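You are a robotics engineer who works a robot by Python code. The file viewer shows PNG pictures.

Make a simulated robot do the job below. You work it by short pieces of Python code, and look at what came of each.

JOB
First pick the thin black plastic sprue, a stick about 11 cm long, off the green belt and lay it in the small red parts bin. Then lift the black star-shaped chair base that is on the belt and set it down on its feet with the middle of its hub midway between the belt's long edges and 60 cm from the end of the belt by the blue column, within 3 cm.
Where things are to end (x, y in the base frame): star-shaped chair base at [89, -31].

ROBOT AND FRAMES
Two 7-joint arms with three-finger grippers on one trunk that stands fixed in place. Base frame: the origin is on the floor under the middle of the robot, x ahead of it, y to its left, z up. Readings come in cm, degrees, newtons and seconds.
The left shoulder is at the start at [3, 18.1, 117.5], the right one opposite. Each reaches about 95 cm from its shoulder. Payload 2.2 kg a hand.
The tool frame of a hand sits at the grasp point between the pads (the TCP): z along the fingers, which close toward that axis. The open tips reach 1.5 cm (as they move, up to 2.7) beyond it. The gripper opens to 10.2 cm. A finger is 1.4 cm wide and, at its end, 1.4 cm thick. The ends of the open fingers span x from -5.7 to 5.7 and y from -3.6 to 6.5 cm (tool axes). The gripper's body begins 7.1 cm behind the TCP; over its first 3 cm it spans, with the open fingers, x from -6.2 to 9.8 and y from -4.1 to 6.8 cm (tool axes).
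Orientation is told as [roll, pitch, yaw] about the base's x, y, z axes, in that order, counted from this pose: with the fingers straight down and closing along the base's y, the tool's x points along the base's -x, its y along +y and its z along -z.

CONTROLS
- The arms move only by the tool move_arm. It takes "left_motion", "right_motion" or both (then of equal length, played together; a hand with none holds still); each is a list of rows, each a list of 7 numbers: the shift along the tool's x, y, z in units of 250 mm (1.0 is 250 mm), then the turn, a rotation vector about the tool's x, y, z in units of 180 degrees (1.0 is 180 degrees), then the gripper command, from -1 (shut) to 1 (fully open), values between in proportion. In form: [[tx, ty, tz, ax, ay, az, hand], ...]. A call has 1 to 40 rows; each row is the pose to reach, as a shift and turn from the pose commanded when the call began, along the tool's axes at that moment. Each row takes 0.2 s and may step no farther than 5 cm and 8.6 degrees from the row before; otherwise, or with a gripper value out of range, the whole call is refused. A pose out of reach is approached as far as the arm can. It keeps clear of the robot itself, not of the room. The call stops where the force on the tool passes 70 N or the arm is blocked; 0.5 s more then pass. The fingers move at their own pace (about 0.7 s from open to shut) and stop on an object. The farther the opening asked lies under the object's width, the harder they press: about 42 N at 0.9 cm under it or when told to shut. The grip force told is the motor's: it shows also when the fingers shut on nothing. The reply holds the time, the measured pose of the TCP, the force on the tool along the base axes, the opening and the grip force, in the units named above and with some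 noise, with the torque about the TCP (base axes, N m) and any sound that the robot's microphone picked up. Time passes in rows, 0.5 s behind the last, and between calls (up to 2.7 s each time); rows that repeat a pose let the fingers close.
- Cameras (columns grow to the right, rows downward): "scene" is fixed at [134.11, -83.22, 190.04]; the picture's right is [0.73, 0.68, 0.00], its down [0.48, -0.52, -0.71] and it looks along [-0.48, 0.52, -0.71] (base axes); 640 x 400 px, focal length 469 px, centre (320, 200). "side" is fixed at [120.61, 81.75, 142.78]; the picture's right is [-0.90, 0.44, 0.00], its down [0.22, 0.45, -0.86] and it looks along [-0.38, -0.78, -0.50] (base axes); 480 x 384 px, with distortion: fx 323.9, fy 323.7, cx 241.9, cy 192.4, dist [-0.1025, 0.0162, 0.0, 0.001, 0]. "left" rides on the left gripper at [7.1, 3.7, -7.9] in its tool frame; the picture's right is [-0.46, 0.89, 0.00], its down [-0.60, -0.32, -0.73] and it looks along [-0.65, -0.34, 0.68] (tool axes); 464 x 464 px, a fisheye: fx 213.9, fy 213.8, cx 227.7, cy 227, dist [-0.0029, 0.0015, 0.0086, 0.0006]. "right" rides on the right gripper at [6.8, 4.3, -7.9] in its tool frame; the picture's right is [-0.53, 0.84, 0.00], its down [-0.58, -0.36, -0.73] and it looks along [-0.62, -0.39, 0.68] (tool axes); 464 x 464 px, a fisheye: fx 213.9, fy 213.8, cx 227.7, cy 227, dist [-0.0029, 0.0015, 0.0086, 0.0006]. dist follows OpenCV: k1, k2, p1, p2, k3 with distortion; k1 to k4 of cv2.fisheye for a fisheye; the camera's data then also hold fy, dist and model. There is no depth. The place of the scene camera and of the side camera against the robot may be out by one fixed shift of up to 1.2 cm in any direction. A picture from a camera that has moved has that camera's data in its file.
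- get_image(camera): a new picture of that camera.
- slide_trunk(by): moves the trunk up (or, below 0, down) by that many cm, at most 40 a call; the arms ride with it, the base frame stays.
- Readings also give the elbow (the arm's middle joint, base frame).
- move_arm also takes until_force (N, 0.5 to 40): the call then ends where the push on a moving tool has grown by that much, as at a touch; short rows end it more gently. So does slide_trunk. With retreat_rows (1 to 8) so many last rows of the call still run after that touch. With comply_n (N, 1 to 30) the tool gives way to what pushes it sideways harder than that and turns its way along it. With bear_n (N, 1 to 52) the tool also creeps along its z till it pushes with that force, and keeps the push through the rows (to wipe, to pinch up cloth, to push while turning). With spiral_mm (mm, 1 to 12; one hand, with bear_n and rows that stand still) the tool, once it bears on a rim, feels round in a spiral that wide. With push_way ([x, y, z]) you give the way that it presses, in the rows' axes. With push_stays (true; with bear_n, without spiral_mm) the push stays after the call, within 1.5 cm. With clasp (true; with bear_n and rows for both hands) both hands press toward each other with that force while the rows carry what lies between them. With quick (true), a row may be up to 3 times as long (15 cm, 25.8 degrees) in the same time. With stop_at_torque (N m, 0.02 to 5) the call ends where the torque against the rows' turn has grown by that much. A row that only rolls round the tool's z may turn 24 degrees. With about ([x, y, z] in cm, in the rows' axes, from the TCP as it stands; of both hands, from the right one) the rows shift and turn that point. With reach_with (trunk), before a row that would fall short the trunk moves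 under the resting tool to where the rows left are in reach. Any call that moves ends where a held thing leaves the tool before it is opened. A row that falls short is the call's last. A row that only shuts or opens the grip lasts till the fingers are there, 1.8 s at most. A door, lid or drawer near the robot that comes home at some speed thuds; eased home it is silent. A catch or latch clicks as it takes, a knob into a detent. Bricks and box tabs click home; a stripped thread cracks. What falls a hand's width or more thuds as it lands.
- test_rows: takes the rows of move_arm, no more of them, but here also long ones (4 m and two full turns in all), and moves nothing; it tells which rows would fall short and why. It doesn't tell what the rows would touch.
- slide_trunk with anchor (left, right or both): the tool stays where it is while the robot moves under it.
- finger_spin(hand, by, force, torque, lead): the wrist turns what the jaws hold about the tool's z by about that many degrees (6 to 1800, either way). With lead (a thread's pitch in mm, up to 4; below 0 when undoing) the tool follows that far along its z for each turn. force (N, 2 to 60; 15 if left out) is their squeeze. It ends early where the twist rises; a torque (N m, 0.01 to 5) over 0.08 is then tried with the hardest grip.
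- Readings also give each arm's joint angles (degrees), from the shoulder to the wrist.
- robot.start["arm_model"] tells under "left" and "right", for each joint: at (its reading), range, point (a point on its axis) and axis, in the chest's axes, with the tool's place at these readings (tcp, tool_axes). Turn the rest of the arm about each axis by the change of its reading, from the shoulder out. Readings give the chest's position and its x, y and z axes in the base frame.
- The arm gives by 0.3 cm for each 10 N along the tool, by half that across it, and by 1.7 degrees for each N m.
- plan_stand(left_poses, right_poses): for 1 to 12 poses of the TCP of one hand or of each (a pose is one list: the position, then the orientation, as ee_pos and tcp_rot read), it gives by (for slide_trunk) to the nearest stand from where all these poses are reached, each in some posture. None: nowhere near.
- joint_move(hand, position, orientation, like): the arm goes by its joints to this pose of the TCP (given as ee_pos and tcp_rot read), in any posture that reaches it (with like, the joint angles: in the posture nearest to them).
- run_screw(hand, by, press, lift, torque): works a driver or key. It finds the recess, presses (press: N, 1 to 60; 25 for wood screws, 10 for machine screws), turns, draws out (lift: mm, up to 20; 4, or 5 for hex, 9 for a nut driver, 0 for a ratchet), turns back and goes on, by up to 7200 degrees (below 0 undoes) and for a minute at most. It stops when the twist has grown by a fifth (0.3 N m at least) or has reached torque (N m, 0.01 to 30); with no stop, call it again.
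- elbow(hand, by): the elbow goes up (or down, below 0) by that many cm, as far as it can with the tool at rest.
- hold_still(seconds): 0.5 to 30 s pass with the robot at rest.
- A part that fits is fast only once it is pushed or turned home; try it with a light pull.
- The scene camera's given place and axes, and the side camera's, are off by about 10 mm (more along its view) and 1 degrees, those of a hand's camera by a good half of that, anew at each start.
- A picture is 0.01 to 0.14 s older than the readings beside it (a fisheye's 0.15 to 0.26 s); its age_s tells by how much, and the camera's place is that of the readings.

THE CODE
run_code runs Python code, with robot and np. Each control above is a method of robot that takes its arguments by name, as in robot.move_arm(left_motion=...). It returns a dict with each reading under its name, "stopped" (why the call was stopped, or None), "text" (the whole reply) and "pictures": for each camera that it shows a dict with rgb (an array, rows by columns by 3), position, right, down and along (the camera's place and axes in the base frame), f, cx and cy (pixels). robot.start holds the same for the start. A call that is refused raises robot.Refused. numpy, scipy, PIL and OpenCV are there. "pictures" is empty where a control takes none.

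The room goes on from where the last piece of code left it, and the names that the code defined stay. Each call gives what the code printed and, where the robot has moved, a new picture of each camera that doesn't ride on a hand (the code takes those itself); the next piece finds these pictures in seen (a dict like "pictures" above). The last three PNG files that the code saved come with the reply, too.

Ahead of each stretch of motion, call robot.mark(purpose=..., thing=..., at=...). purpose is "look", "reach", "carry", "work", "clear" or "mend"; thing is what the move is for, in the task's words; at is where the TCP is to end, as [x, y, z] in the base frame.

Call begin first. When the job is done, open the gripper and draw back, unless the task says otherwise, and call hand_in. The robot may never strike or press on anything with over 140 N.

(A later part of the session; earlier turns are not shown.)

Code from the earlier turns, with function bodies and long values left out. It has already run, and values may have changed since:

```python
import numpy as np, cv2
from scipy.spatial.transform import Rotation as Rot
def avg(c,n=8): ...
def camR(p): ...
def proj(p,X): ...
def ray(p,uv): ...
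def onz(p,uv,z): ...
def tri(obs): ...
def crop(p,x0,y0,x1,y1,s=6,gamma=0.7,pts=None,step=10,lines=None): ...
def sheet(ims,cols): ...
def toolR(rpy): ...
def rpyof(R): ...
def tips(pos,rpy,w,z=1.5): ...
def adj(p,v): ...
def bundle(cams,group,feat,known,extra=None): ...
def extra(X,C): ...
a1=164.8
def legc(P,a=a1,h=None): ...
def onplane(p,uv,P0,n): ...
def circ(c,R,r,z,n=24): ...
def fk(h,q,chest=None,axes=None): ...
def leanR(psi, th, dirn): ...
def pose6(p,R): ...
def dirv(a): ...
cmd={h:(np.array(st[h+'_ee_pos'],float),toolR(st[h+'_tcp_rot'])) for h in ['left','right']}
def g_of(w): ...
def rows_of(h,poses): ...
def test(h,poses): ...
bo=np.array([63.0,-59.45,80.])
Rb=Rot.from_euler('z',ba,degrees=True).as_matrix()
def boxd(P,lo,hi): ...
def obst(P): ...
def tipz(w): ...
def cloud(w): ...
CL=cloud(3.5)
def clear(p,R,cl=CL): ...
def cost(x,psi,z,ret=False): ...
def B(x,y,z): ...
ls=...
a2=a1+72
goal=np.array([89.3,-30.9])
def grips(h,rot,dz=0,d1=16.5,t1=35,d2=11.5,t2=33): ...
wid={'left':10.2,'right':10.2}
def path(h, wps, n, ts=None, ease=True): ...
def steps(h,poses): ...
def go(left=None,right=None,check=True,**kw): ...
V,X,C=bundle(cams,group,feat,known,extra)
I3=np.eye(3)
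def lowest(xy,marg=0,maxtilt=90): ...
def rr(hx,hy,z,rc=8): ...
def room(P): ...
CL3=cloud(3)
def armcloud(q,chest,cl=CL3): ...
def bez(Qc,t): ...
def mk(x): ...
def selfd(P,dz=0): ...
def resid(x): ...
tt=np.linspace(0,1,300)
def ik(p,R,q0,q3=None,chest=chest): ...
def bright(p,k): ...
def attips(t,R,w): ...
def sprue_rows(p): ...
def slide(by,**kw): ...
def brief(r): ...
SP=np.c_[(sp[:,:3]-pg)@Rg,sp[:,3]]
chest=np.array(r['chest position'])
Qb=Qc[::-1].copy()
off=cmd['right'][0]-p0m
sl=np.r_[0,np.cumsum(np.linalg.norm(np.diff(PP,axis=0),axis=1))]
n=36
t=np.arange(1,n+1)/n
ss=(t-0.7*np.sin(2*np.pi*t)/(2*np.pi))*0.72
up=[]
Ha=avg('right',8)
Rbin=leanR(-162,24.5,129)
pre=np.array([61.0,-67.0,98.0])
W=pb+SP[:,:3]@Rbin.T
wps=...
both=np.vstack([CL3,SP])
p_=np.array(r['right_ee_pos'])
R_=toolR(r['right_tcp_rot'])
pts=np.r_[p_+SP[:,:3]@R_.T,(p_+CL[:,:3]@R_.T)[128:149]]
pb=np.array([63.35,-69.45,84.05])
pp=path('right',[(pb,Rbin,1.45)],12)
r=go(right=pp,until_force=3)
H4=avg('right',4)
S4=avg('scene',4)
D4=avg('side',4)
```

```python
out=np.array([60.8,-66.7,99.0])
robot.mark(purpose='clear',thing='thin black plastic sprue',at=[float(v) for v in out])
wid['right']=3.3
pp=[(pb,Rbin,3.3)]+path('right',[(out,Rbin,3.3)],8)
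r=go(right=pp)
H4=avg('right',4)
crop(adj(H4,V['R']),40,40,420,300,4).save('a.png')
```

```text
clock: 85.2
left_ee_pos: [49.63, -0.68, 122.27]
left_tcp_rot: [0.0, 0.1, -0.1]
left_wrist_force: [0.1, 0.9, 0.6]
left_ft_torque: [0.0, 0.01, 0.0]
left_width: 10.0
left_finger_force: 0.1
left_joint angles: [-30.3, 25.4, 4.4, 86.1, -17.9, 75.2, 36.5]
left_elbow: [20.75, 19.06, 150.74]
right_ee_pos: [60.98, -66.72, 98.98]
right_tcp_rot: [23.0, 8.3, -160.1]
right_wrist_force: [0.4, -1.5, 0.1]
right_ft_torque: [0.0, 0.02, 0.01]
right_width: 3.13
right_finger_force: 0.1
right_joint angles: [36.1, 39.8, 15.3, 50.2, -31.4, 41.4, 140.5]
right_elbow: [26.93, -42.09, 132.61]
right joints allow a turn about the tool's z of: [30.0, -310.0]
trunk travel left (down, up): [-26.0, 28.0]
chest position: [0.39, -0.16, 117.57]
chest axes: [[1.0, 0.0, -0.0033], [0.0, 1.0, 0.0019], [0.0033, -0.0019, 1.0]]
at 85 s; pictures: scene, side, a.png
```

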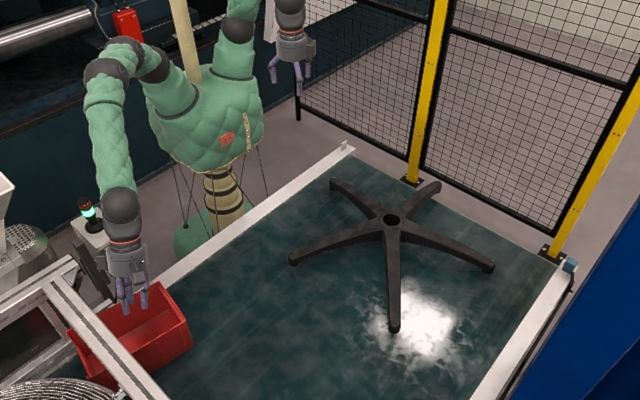

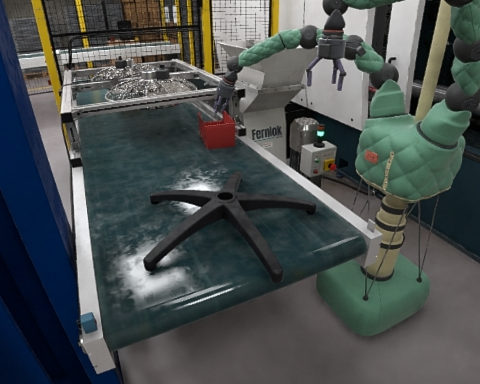

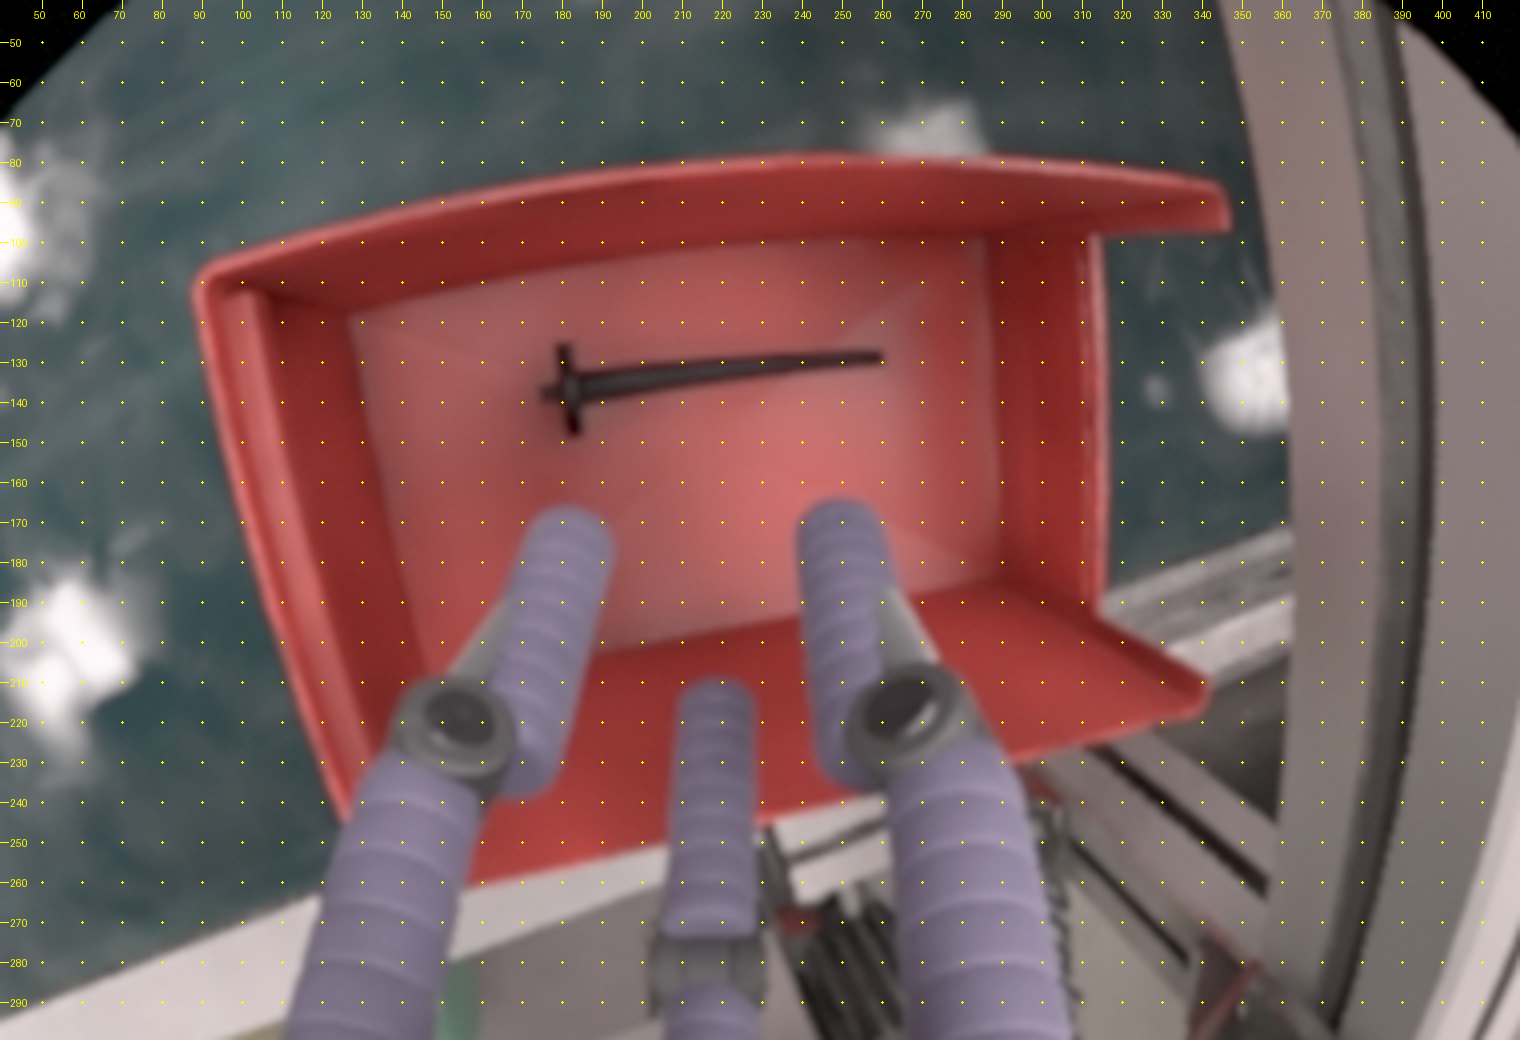

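```python
F=np.array([X['f%d'%i] for i in range(1,6)]); hub=(F.mean(0)[:2]+X['hub'][:2])/2; print(hub)
def grips(h,rot,dz=0,offl=0.83,offr=0.9,d1=17,t1=33.5,d2=12.5,t2=30.5):
    Rl=leanR(a1+rot-180-1.8,t1,a1+rot); Rr_=leanR(a2+rot+2.4,t2,a2+rot)
    pl=np.r_[h,86.5+dz]+dirv(a1+rot)*d1+dirv(a1+rot+90)*offl
    pr=np.r_[h,87.4+dz]+dirv(a2+rot)*d2+dirv(a2+rot-90)*offr
    return (pl,Rl),(pr,Rr_)
(pl,Rl),(pr,Rr_)=grips(hub,0,offl=1.15,offr=1.2)
prel=pl-8*Rl[:,2]; prer=pr-8*Rr_[:,2]
n=22
ppl=path('left',[(pl-15*Rl[:,2]+[0,0,1.5],leanR(-15,29,a1),8.4),(prel,Rl,8.4)],n)
ppr=path('right',[(np.array([61,-58,101.5]),leanR(-158,20,140),4.5),(pr-17*Rr_[:,2]+[0,-4,-1.5],leanR(-126,26,230),8.8),(prer,Rr_,8.8)],n)
print(steps('left',ppl),steps('right',ppr),min(clear(p,R,cloud(w)).min() for p,R,w in ppr))
robot.mark(purpose='reach',thing='black star-shaped chair base',at=[float(v) for v in pr.round(1)])
r=go(left=ppl,right=ppr); rpre=r
prof=np.array([[4,2.35,89.4,85.0],[6.5,2.2,89.1,85.05],[9.4,2.05,88.7,85.2],[12,1.95,88.35,85.15],[14.4,1.87,88,85.05],[18,1.75,87.2,84.6],[21.3,1.65,86.3,84.0],[27,1.55,84.5,82.45]])
def leglines(h,a,dz=0):
    return [[np.r_[h,z+dz]+dirv(a)*s+dirv(a+90)*w*sg for s,w,z in prof[:,[0,1,k]]] for sg in [1,-1] for k in [2,3]]
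HL=adj(avg('left',6),V['L']); HR=adj(avg('right',6),V['R'])
crop(bright(HL,1.3),80,40,400,300,5,lines=leglines(hub,a1)+[circ(np.r_[hub,90.2],I3,2.4,0)]).save('a.png')
crop(bright(HR,1.3),60,40,380,300,5,lines=leglines(hub,a2)+[circ(np.r_[hub,90.2],I3,2.4,0)]).save('b.png')
```

```text
[86.49633035  0.24063328]
(np.float64(2.44), np.float64(3.12)) (np.float64(4.5), np.float64(4.55)) 5.07414013862705
clock: 91.1
left_ee_pos: [65.29, 4.86, 93.31]
left_tcp_rot: [1.0, -33.4, -17.3]
left_wrist_force: [0.0, 0.4, -0.3]
left_ft_torque: [-0.01, 0.03, 0.01]
left_width: 8.28
left_finger_force: 0.1
left_joint angles: [-8.7, 28.9, 42.4, 75.0, -79.4, 13.3, 61.4]
left_elbow: [30.75, 20.6, 136.18]
right_ee_pos: [76.69, -13.1, 94.03]
right_tcp_rot: [1.4, 30.2, -120.6]
right_wrist_force: [-0.6, 0.6, 0.5]
right_ft_torque: [0.01, -0.05, -0.05]
right_width: 8.57
right_finger_force: 0.0
right_joint angles: [4.5, 59.2, 12.1, 47.7, 9.6, 45.4, 107.6]
right_elbow: [38.01, -24.93, 127.68]
left joints allow a turn about the tool's z of: [260.0, -160.0]
right joints allow a turn about the tool's z of: [60.0, -280.0]
trunk travel left (down, up): [-26.0, 28.0]
chest position: [0.47, -0.07, 117.35]
chest axes: [[1.0, 0.0, -0.0042], [0.0, 1.0, 0.0004], [0.0042, -0.0004, 1.0]]
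at 91 s; pictures: scene, side, a.png, b.png
```

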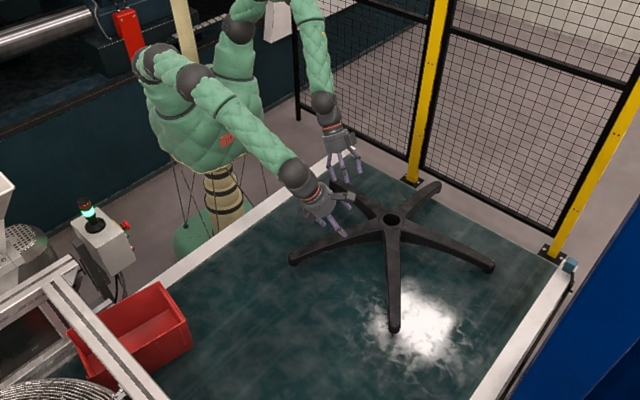

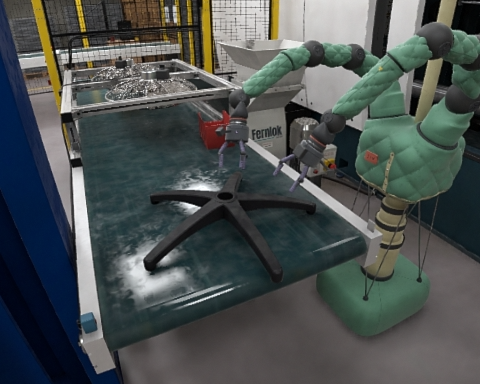

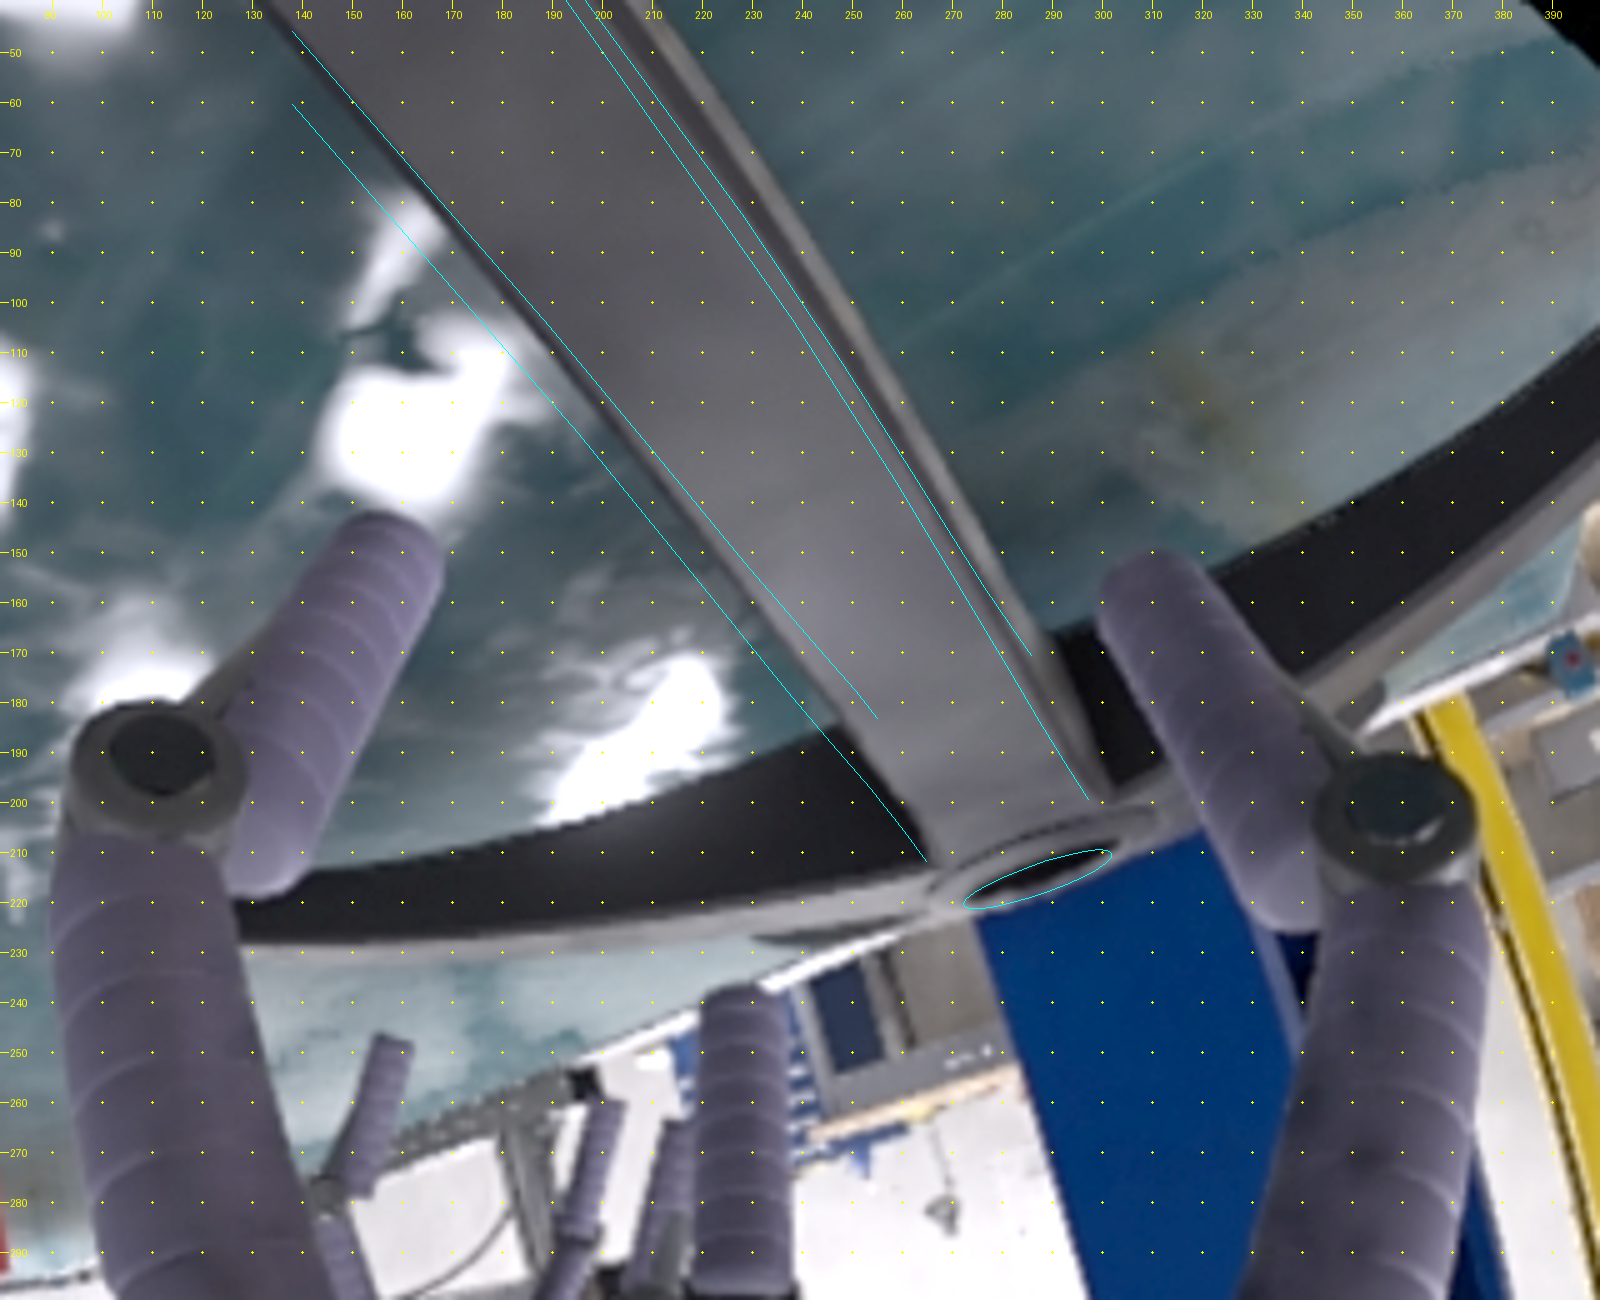

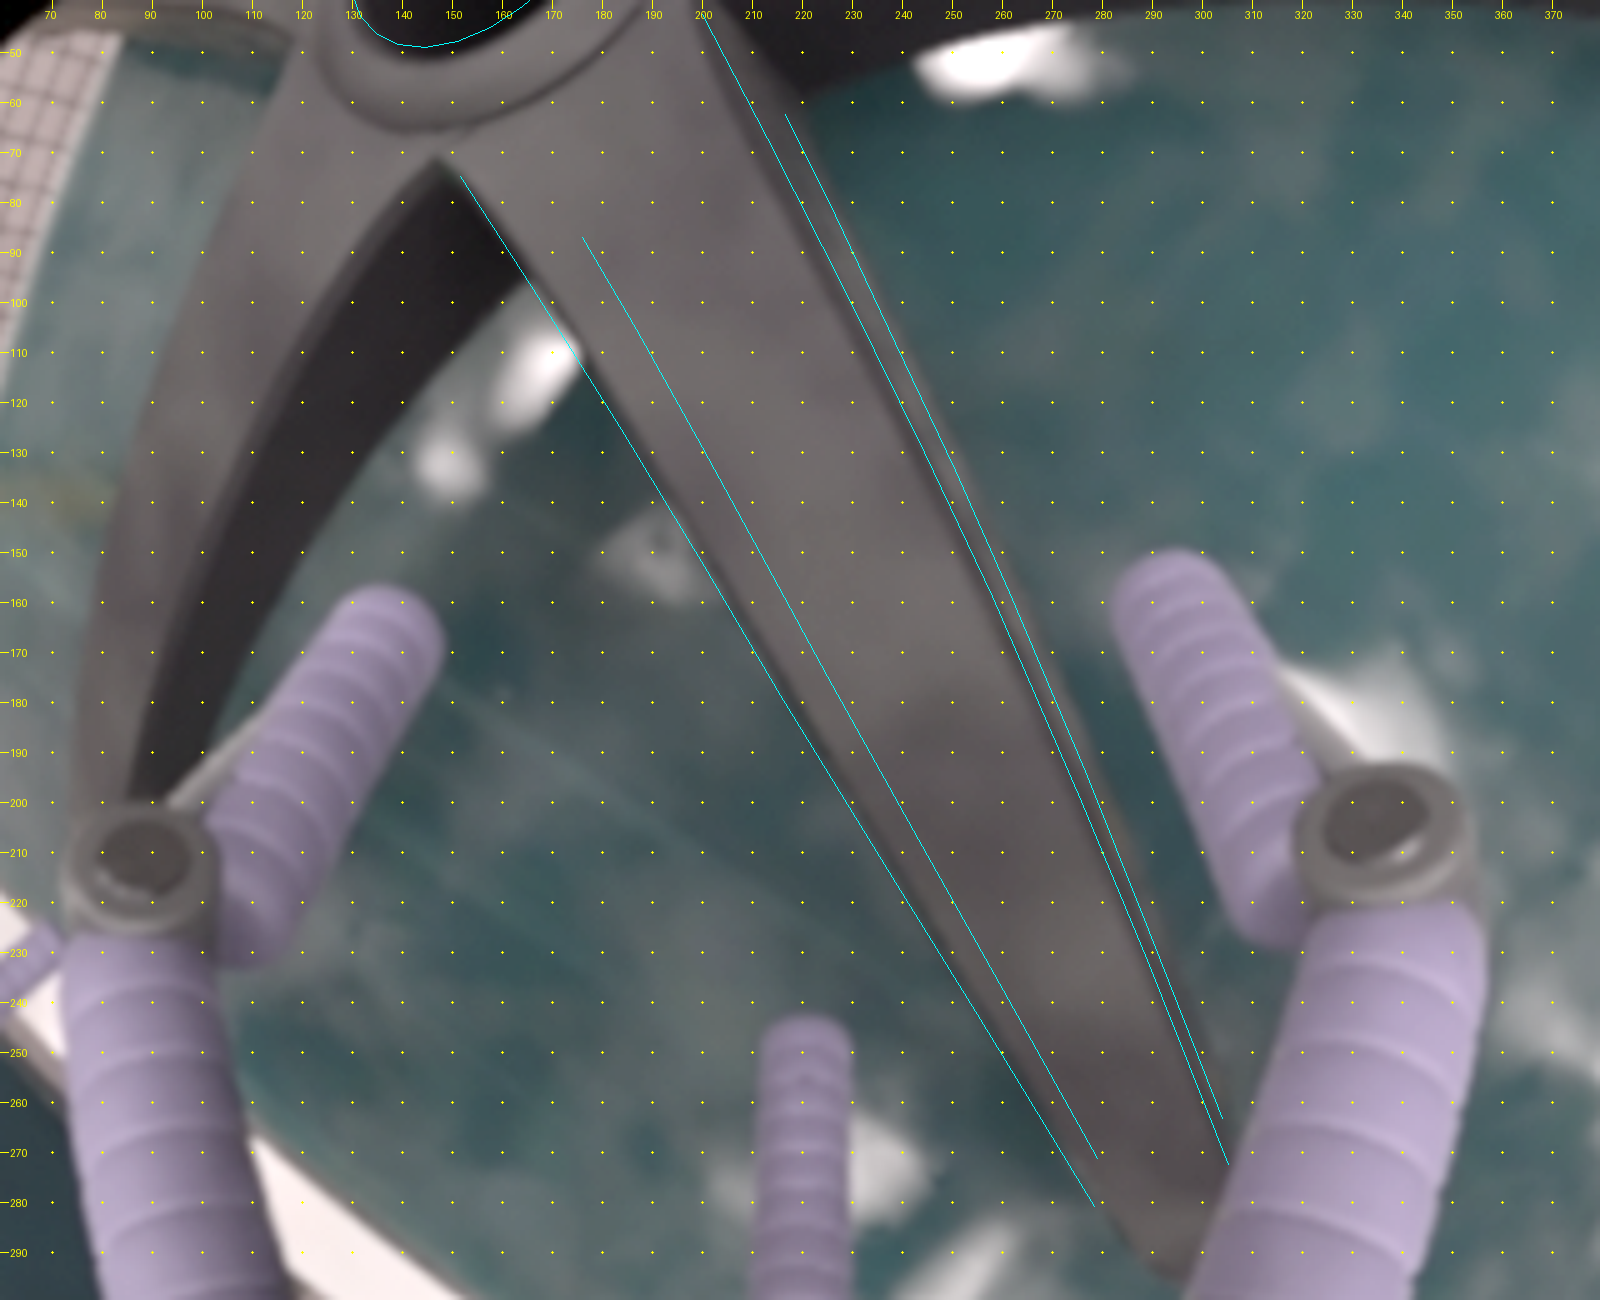

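```python
print(proj(HL,tips(r['left_ee_pos'],r['left_tcp_rot'],r['left_width'],tipz(r['left_width'])-.08)).round(1))
el=np.array(r['left_ee_pos'])-cmd['left'][0]; er=np.array(r['right_ee_pos'])-cmd['right'][0]; print(el,er)
nl=dirv(a1+90); nr=dirv(a2-90)
cl_=-nl*(el@nl)-0.2*nl; cr_=-nr*(er@nr)-0.08*nr
ppl=path('left',[(pl+cl_,Rl,8.4)],7); ppr=path('right',[(pr+cr_,Rr_,8.8)],7)
r=go(left=ppl,right=ppr,until_force=6)
HL=adj(avg('left',6),V['L']); HR=adj(avg('right',6),V['R'])
sheet([crop(bright(HL,1.3),60,60,400,360,3,step=20),crop(bright(HR,1.3),50,60,390,360,3,step=20)],2).save('a.png')
sheet([crop(avg('scene',3),290,130,430,280,6),crop(avg('side',3),200,120,335,230,7)],2).save('b.png')
```

```text
[[304.4 164.3]
 [224.4 244.5]
 [152.5 158.1]]
[-0.23850603  0.11422442  0.13891342] [ 0.26560185 -0.14063531 -0.26303328]
clock: 95.0
left_ee_pos: [69.53, 3.71, 86.75]
left_tcp_rot: [1.0, -33.4, -17.3]
left_wrist_force: [0.3, -0.5, -0.5]
left_ft_torque: [-0.01, 0.03, 0.02]
left_width: 8.28
left_finger_force: 0.0
left_joint angles: [-6.8, 43.5, 39.4, 63.1, -78.9, 12.3, 59.1]
left_elbow: [34.63, 18.79, 130.3]
right_ee_pos: [78.65, -9.49, 87.24]
right_tcp_rot: [1.4, 30.1, -120.6]
right_wrist_force: [-0.1, -0.2, 0.1]
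right_ft_torque: [0.01, 0.0, 0.01]
right_width: 8.57
right_finger_force: 0.0
right_joint angles: [3.6, 73.0, 8.8, 37.3, 9.3, 45.2, 108.7]
right_elbow: [39.9, -21.69, 120.7]
left joints allow a turn about the tool's z of: [260.0, -160.0]
right joints allow a turn about the tool's z of: [60.0, -280.0]
trunk travel left (down, up): [-26.0, 28.0]
chest position: [0.49, -0.06, 117.35]
chest axes: [[1.0, 0.0, -0.0043], [0.0, 1.0, 0.0003], [0.0043, -0.0003, 1.0]]
at 95 s; pictures: scene, side, b.png
```

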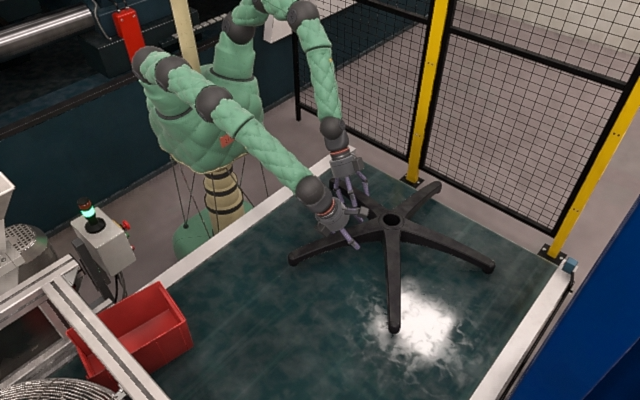

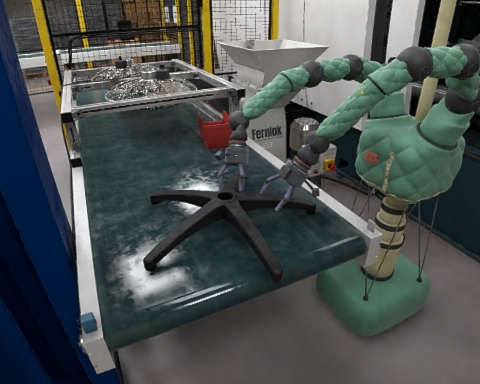

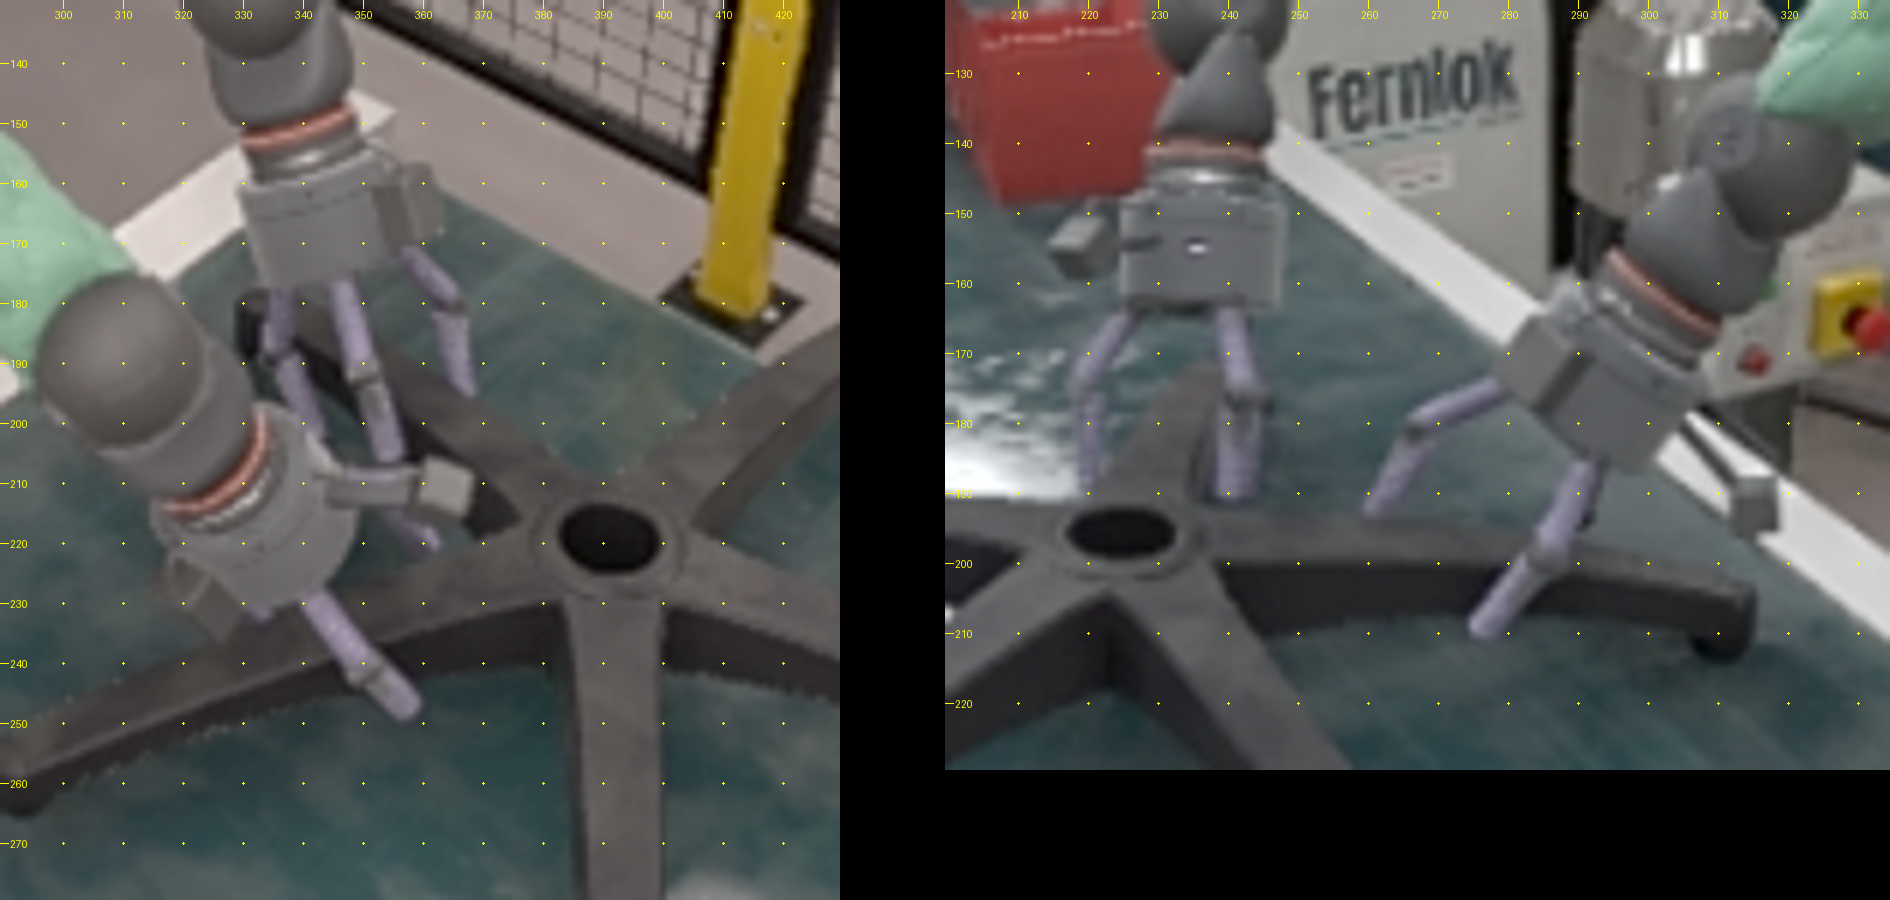

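View /workdir/runs/start0/a.png

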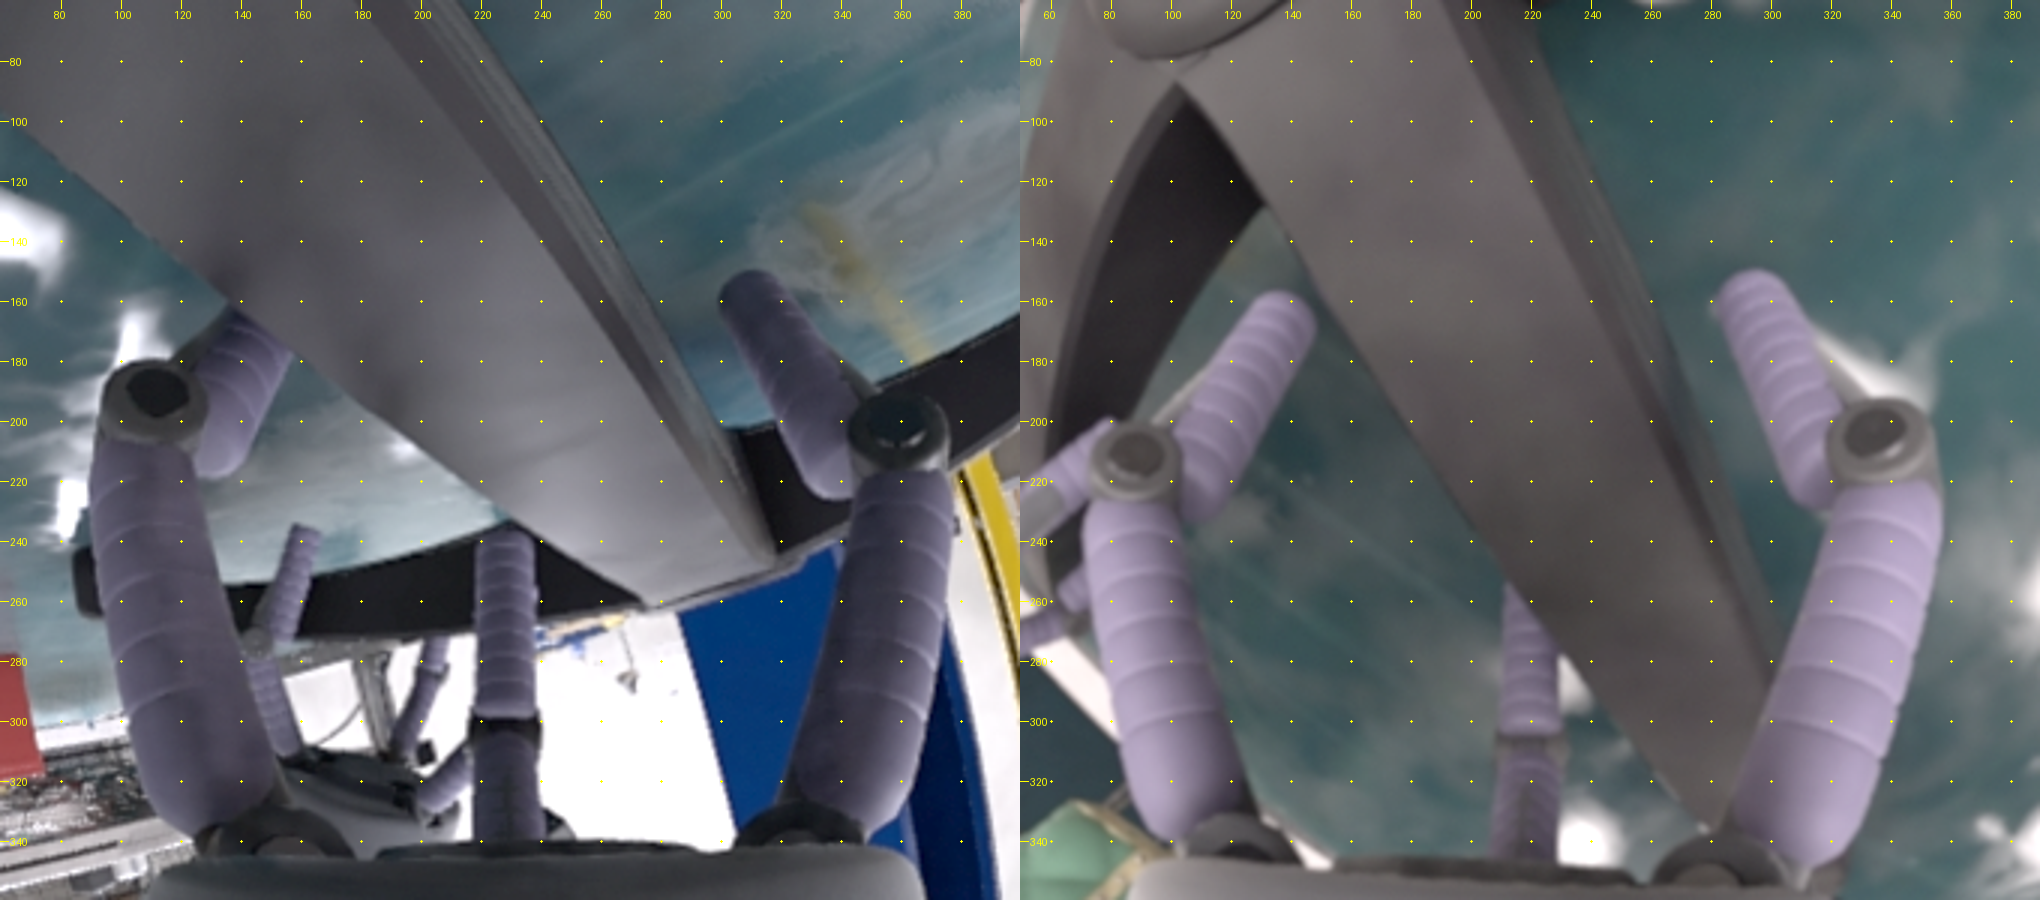

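```python
(pl2,_),(pr2,_)=grips(hub,0)
pl2=pl2+cl_+0.17*nl+0.3*Rl[:,2]; pr2=pr2+cr_
r=go(left=[(pl2,Rl,6.5),(pl2,Rl,0)],right=[(pr2,Rr_,7),(pr2,Rr_,0)]); rg=r
HLg=adj(avg('left',6),V['L']); HRg=adj(avg('right',6),V['R']); Sg=adj(avg('scene',3),V['S']); Dg=adj(avg('side',3),V['D'])
hl=[circ(np.r_[hub,90.2],I3,2.4,0)]
sheet([crop(bright(HLg,1.3),60,60,400,360,3,step=20),crop(bright(HRg,1.3),50,60,390,360,3,step=20)],2).resize((1600,706)).save('a.png')
sheet([crop(Sg,290,130,430,280,5,lines=hl),crop(Dg,200,120,335,230,6,lines=hl)],2).save('b.png')
```

```text
clock: 96.4
left_ee_pos: [69.95, 3.95, 86.55]
left_tcp_rot: [1.0, -33.4, -16.8]
left_wrist_force: [0.5, -1.0, -0.1]
left_ft_torque: [0.04, -0.84, 0.66]
left_width: 5.58
left_finger_force: 41.0
left_joint angles: [-6.7, 44.3, 39.3, 62.1, -78.7, 12.7, 59.3]
left_elbow: [34.79, 18.43, 129.73]
right_ee_pos: [78.83, -9.65, 87.38]
right_tcp_rot: [1.5, 30.5, -119.9]
right_wrist_force: [-3.6, 4.1, 3.8]
right_ft_torque: [-0.6, -0.35, -0.28]
right_width: 6.15
right_finger_force: 40.6
right_joint angles: [3.8, 74.1, 8.1, 36.1, 9.9, 46.3, 107.7]
right_elbow: [40.14, -21.79, 120.63]
left joints allow a turn about the tool's z of: [260.0, -160.0]
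right joints allow a turn about the tool's z of: [60.0, -280.0]
trunk travel left (down, up): [-26.0, 28.0]
chest position: [0.42, -0.02, 117.35]
chest axes: [[1.0, 0.0, -0.0037], [0.0, 1.0, -0.0001], [0.0037, 0.0001, 1.0]]
at 96 s; pictures: scene, side, a.png, b.png
```

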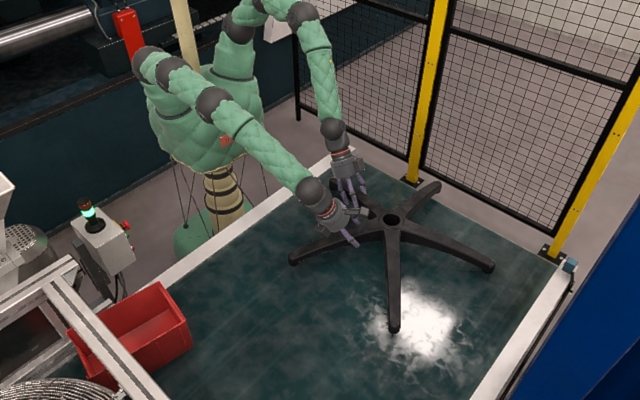

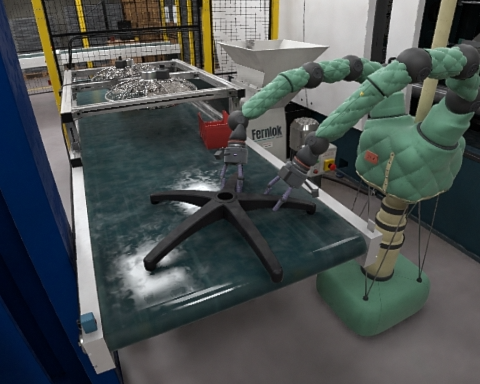

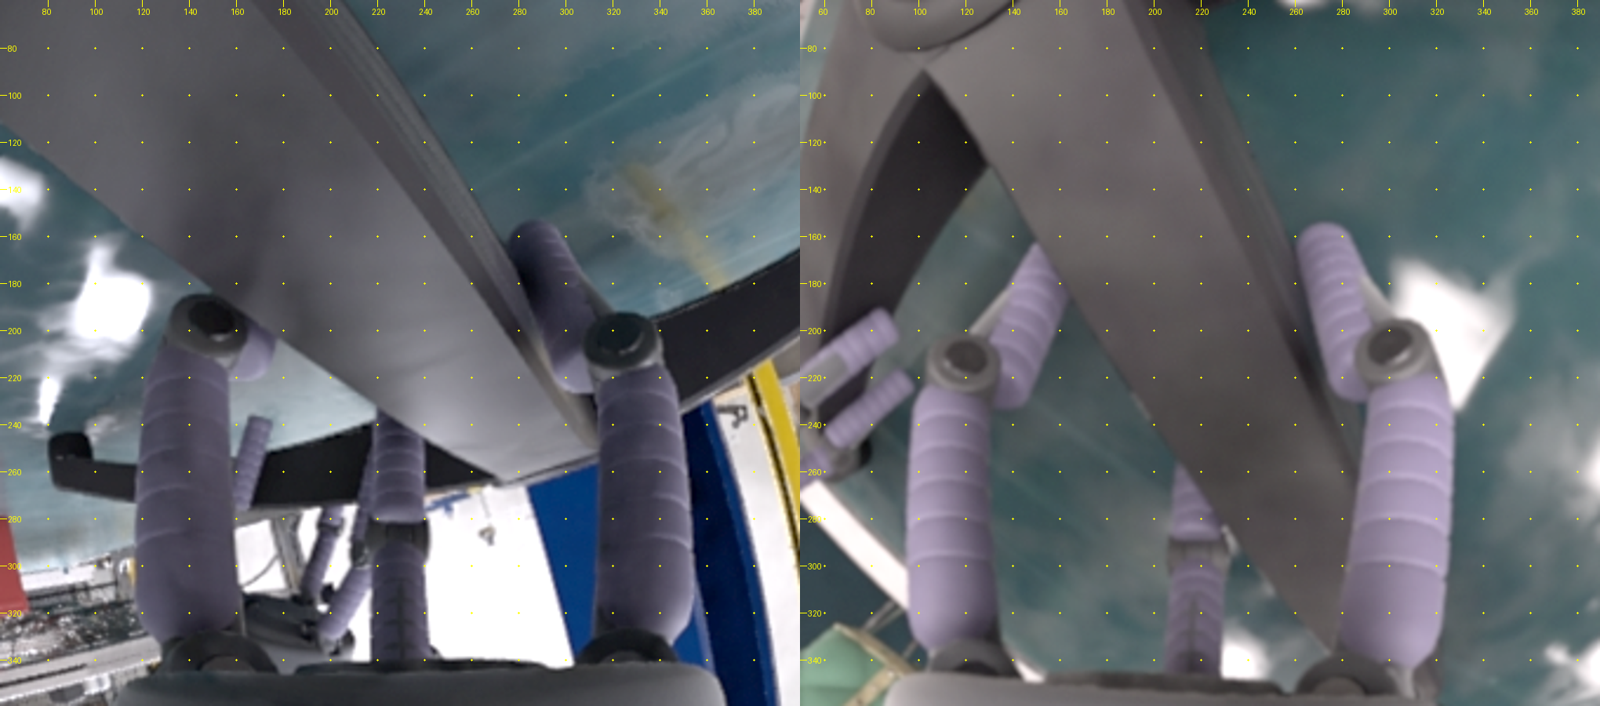

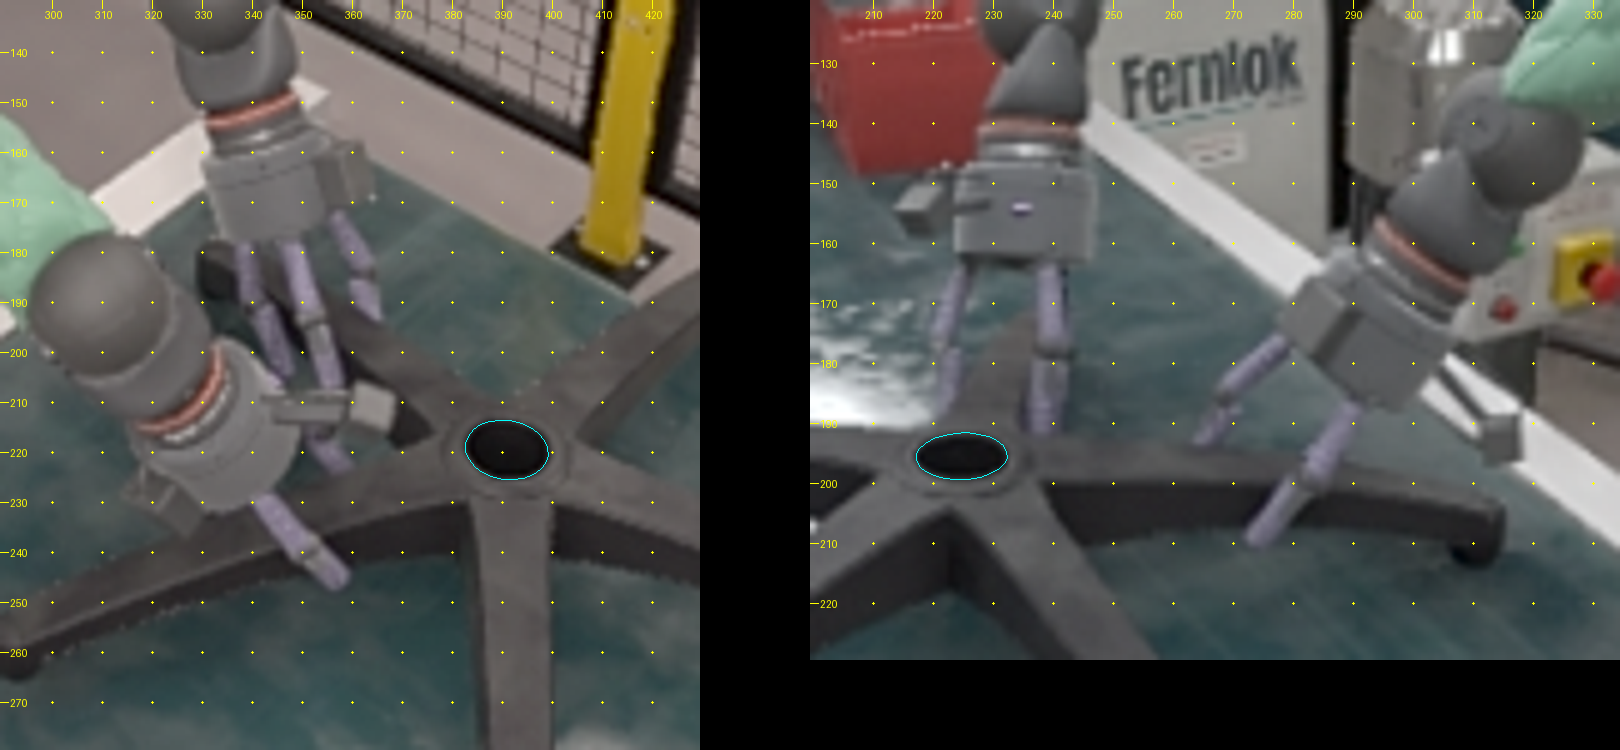

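```python
G={h:(cmd[h][0].copy(),cmd[h][1].copy()) for h in cmd}; h0=np.r_[hub,87]
def held(h,rot,dz,tilt=None):
    Rz=Rot.from_euler('z',rot,degrees=True).as_matrix()
    if tilt is not None: Rz=Rz@Rot.from_rotvec(np.radians(tilt)).as_matrix()
    return {k:(np.r_[h,87+dz]+Rz@(G[k][0]-h0),Rz@G[k][1],0) for k in G}
def both_go(sq,**kw): return go(left=[s['left'] for s in sq],right=[s['right'] for s in sq],**kw)
robot.mark(purpose='carry',thing='black star-shaped chair base',at=[float(v) for v in held(goal,-25,0)['right'][0].round(1)])
r=both_go([held(hub,0,z) for z in [0.3,0.9,1.8,3,4.2,5.3,6]])
Sl=adj(avg('scene',3),V['S']); Dl=adj(avg('side',3),V['D']); HL=adj(avg('left',4),V['L']); HR=adj(avg('right',4),V['R'])
def star(h,rot,dz): return [np.r_[h,90.2+dz]]+[np.r_[h,83.15+dz]+dirv(a1+rot+72*k)*29.75 for k in range(5)]
crop(Sl,270,130,520,350,5,pts=star(hub,0,6)).save('a.png')
crop(Dl,130,120,335,290,6,pts=star(hub,0,6)).save('b.png')
sheet([crop(bright(HL,1.3),60,60,400,360,3,step=20),crop(bright(HR,1.3),50,60,390,360,3,step=20)],2).resize((1600,706)).save('c.png')
```

```text
clock: 98.4
left_ee_pos: [69.49, 3.8, 91.66]
left_tcp_rot: [-0.4, -31.5, -15.9]
left_wrist_force: [3.6, 0.3, -6.5]
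left_ft_torque: [-0.4, 1.13, 0.39]
left_width: 5.58
left_finger_force: 40.9
left_joint angles: [-8.6, 43.2, 26.2, 74.7, -63.8, 14.5, 46.7]
left_elbow: [34.33, 19.54, 134.84]
right_ee_pos: [78.6, -9.61, 92.55]
right_tcp_rot: [-0.1, 28.9, -120.8]
right_wrist_force: [-4.3, -1.1, -8.3]
right_ft_torque: [-0.29, 0.68, 0.24]
right_width: 6.15
right_finger_force: 40.2
right_joint angles: [2.0, 68.3, 7.8, 39.5, 7.5, 50.1, 111.9]
right_elbow: [39.34, -22.2, 124.33]
left joints allow a turn about the tool's z of: [240.0, -160.0]
right joints allow a turn about the tool's z of: [60.0, -280.0]
trunk travel left (down, up): [-26.0, 28.0]
chest position: [0.65, -0.07, 117.4]
chest axes: [[1.0, 0.0, -0.0061], [0.0, 1.0, 0.0003], [0.0061, -0.0003, 1.0]]
at 98 s; pictures: scene, side, a.png, b.png, c.png
```

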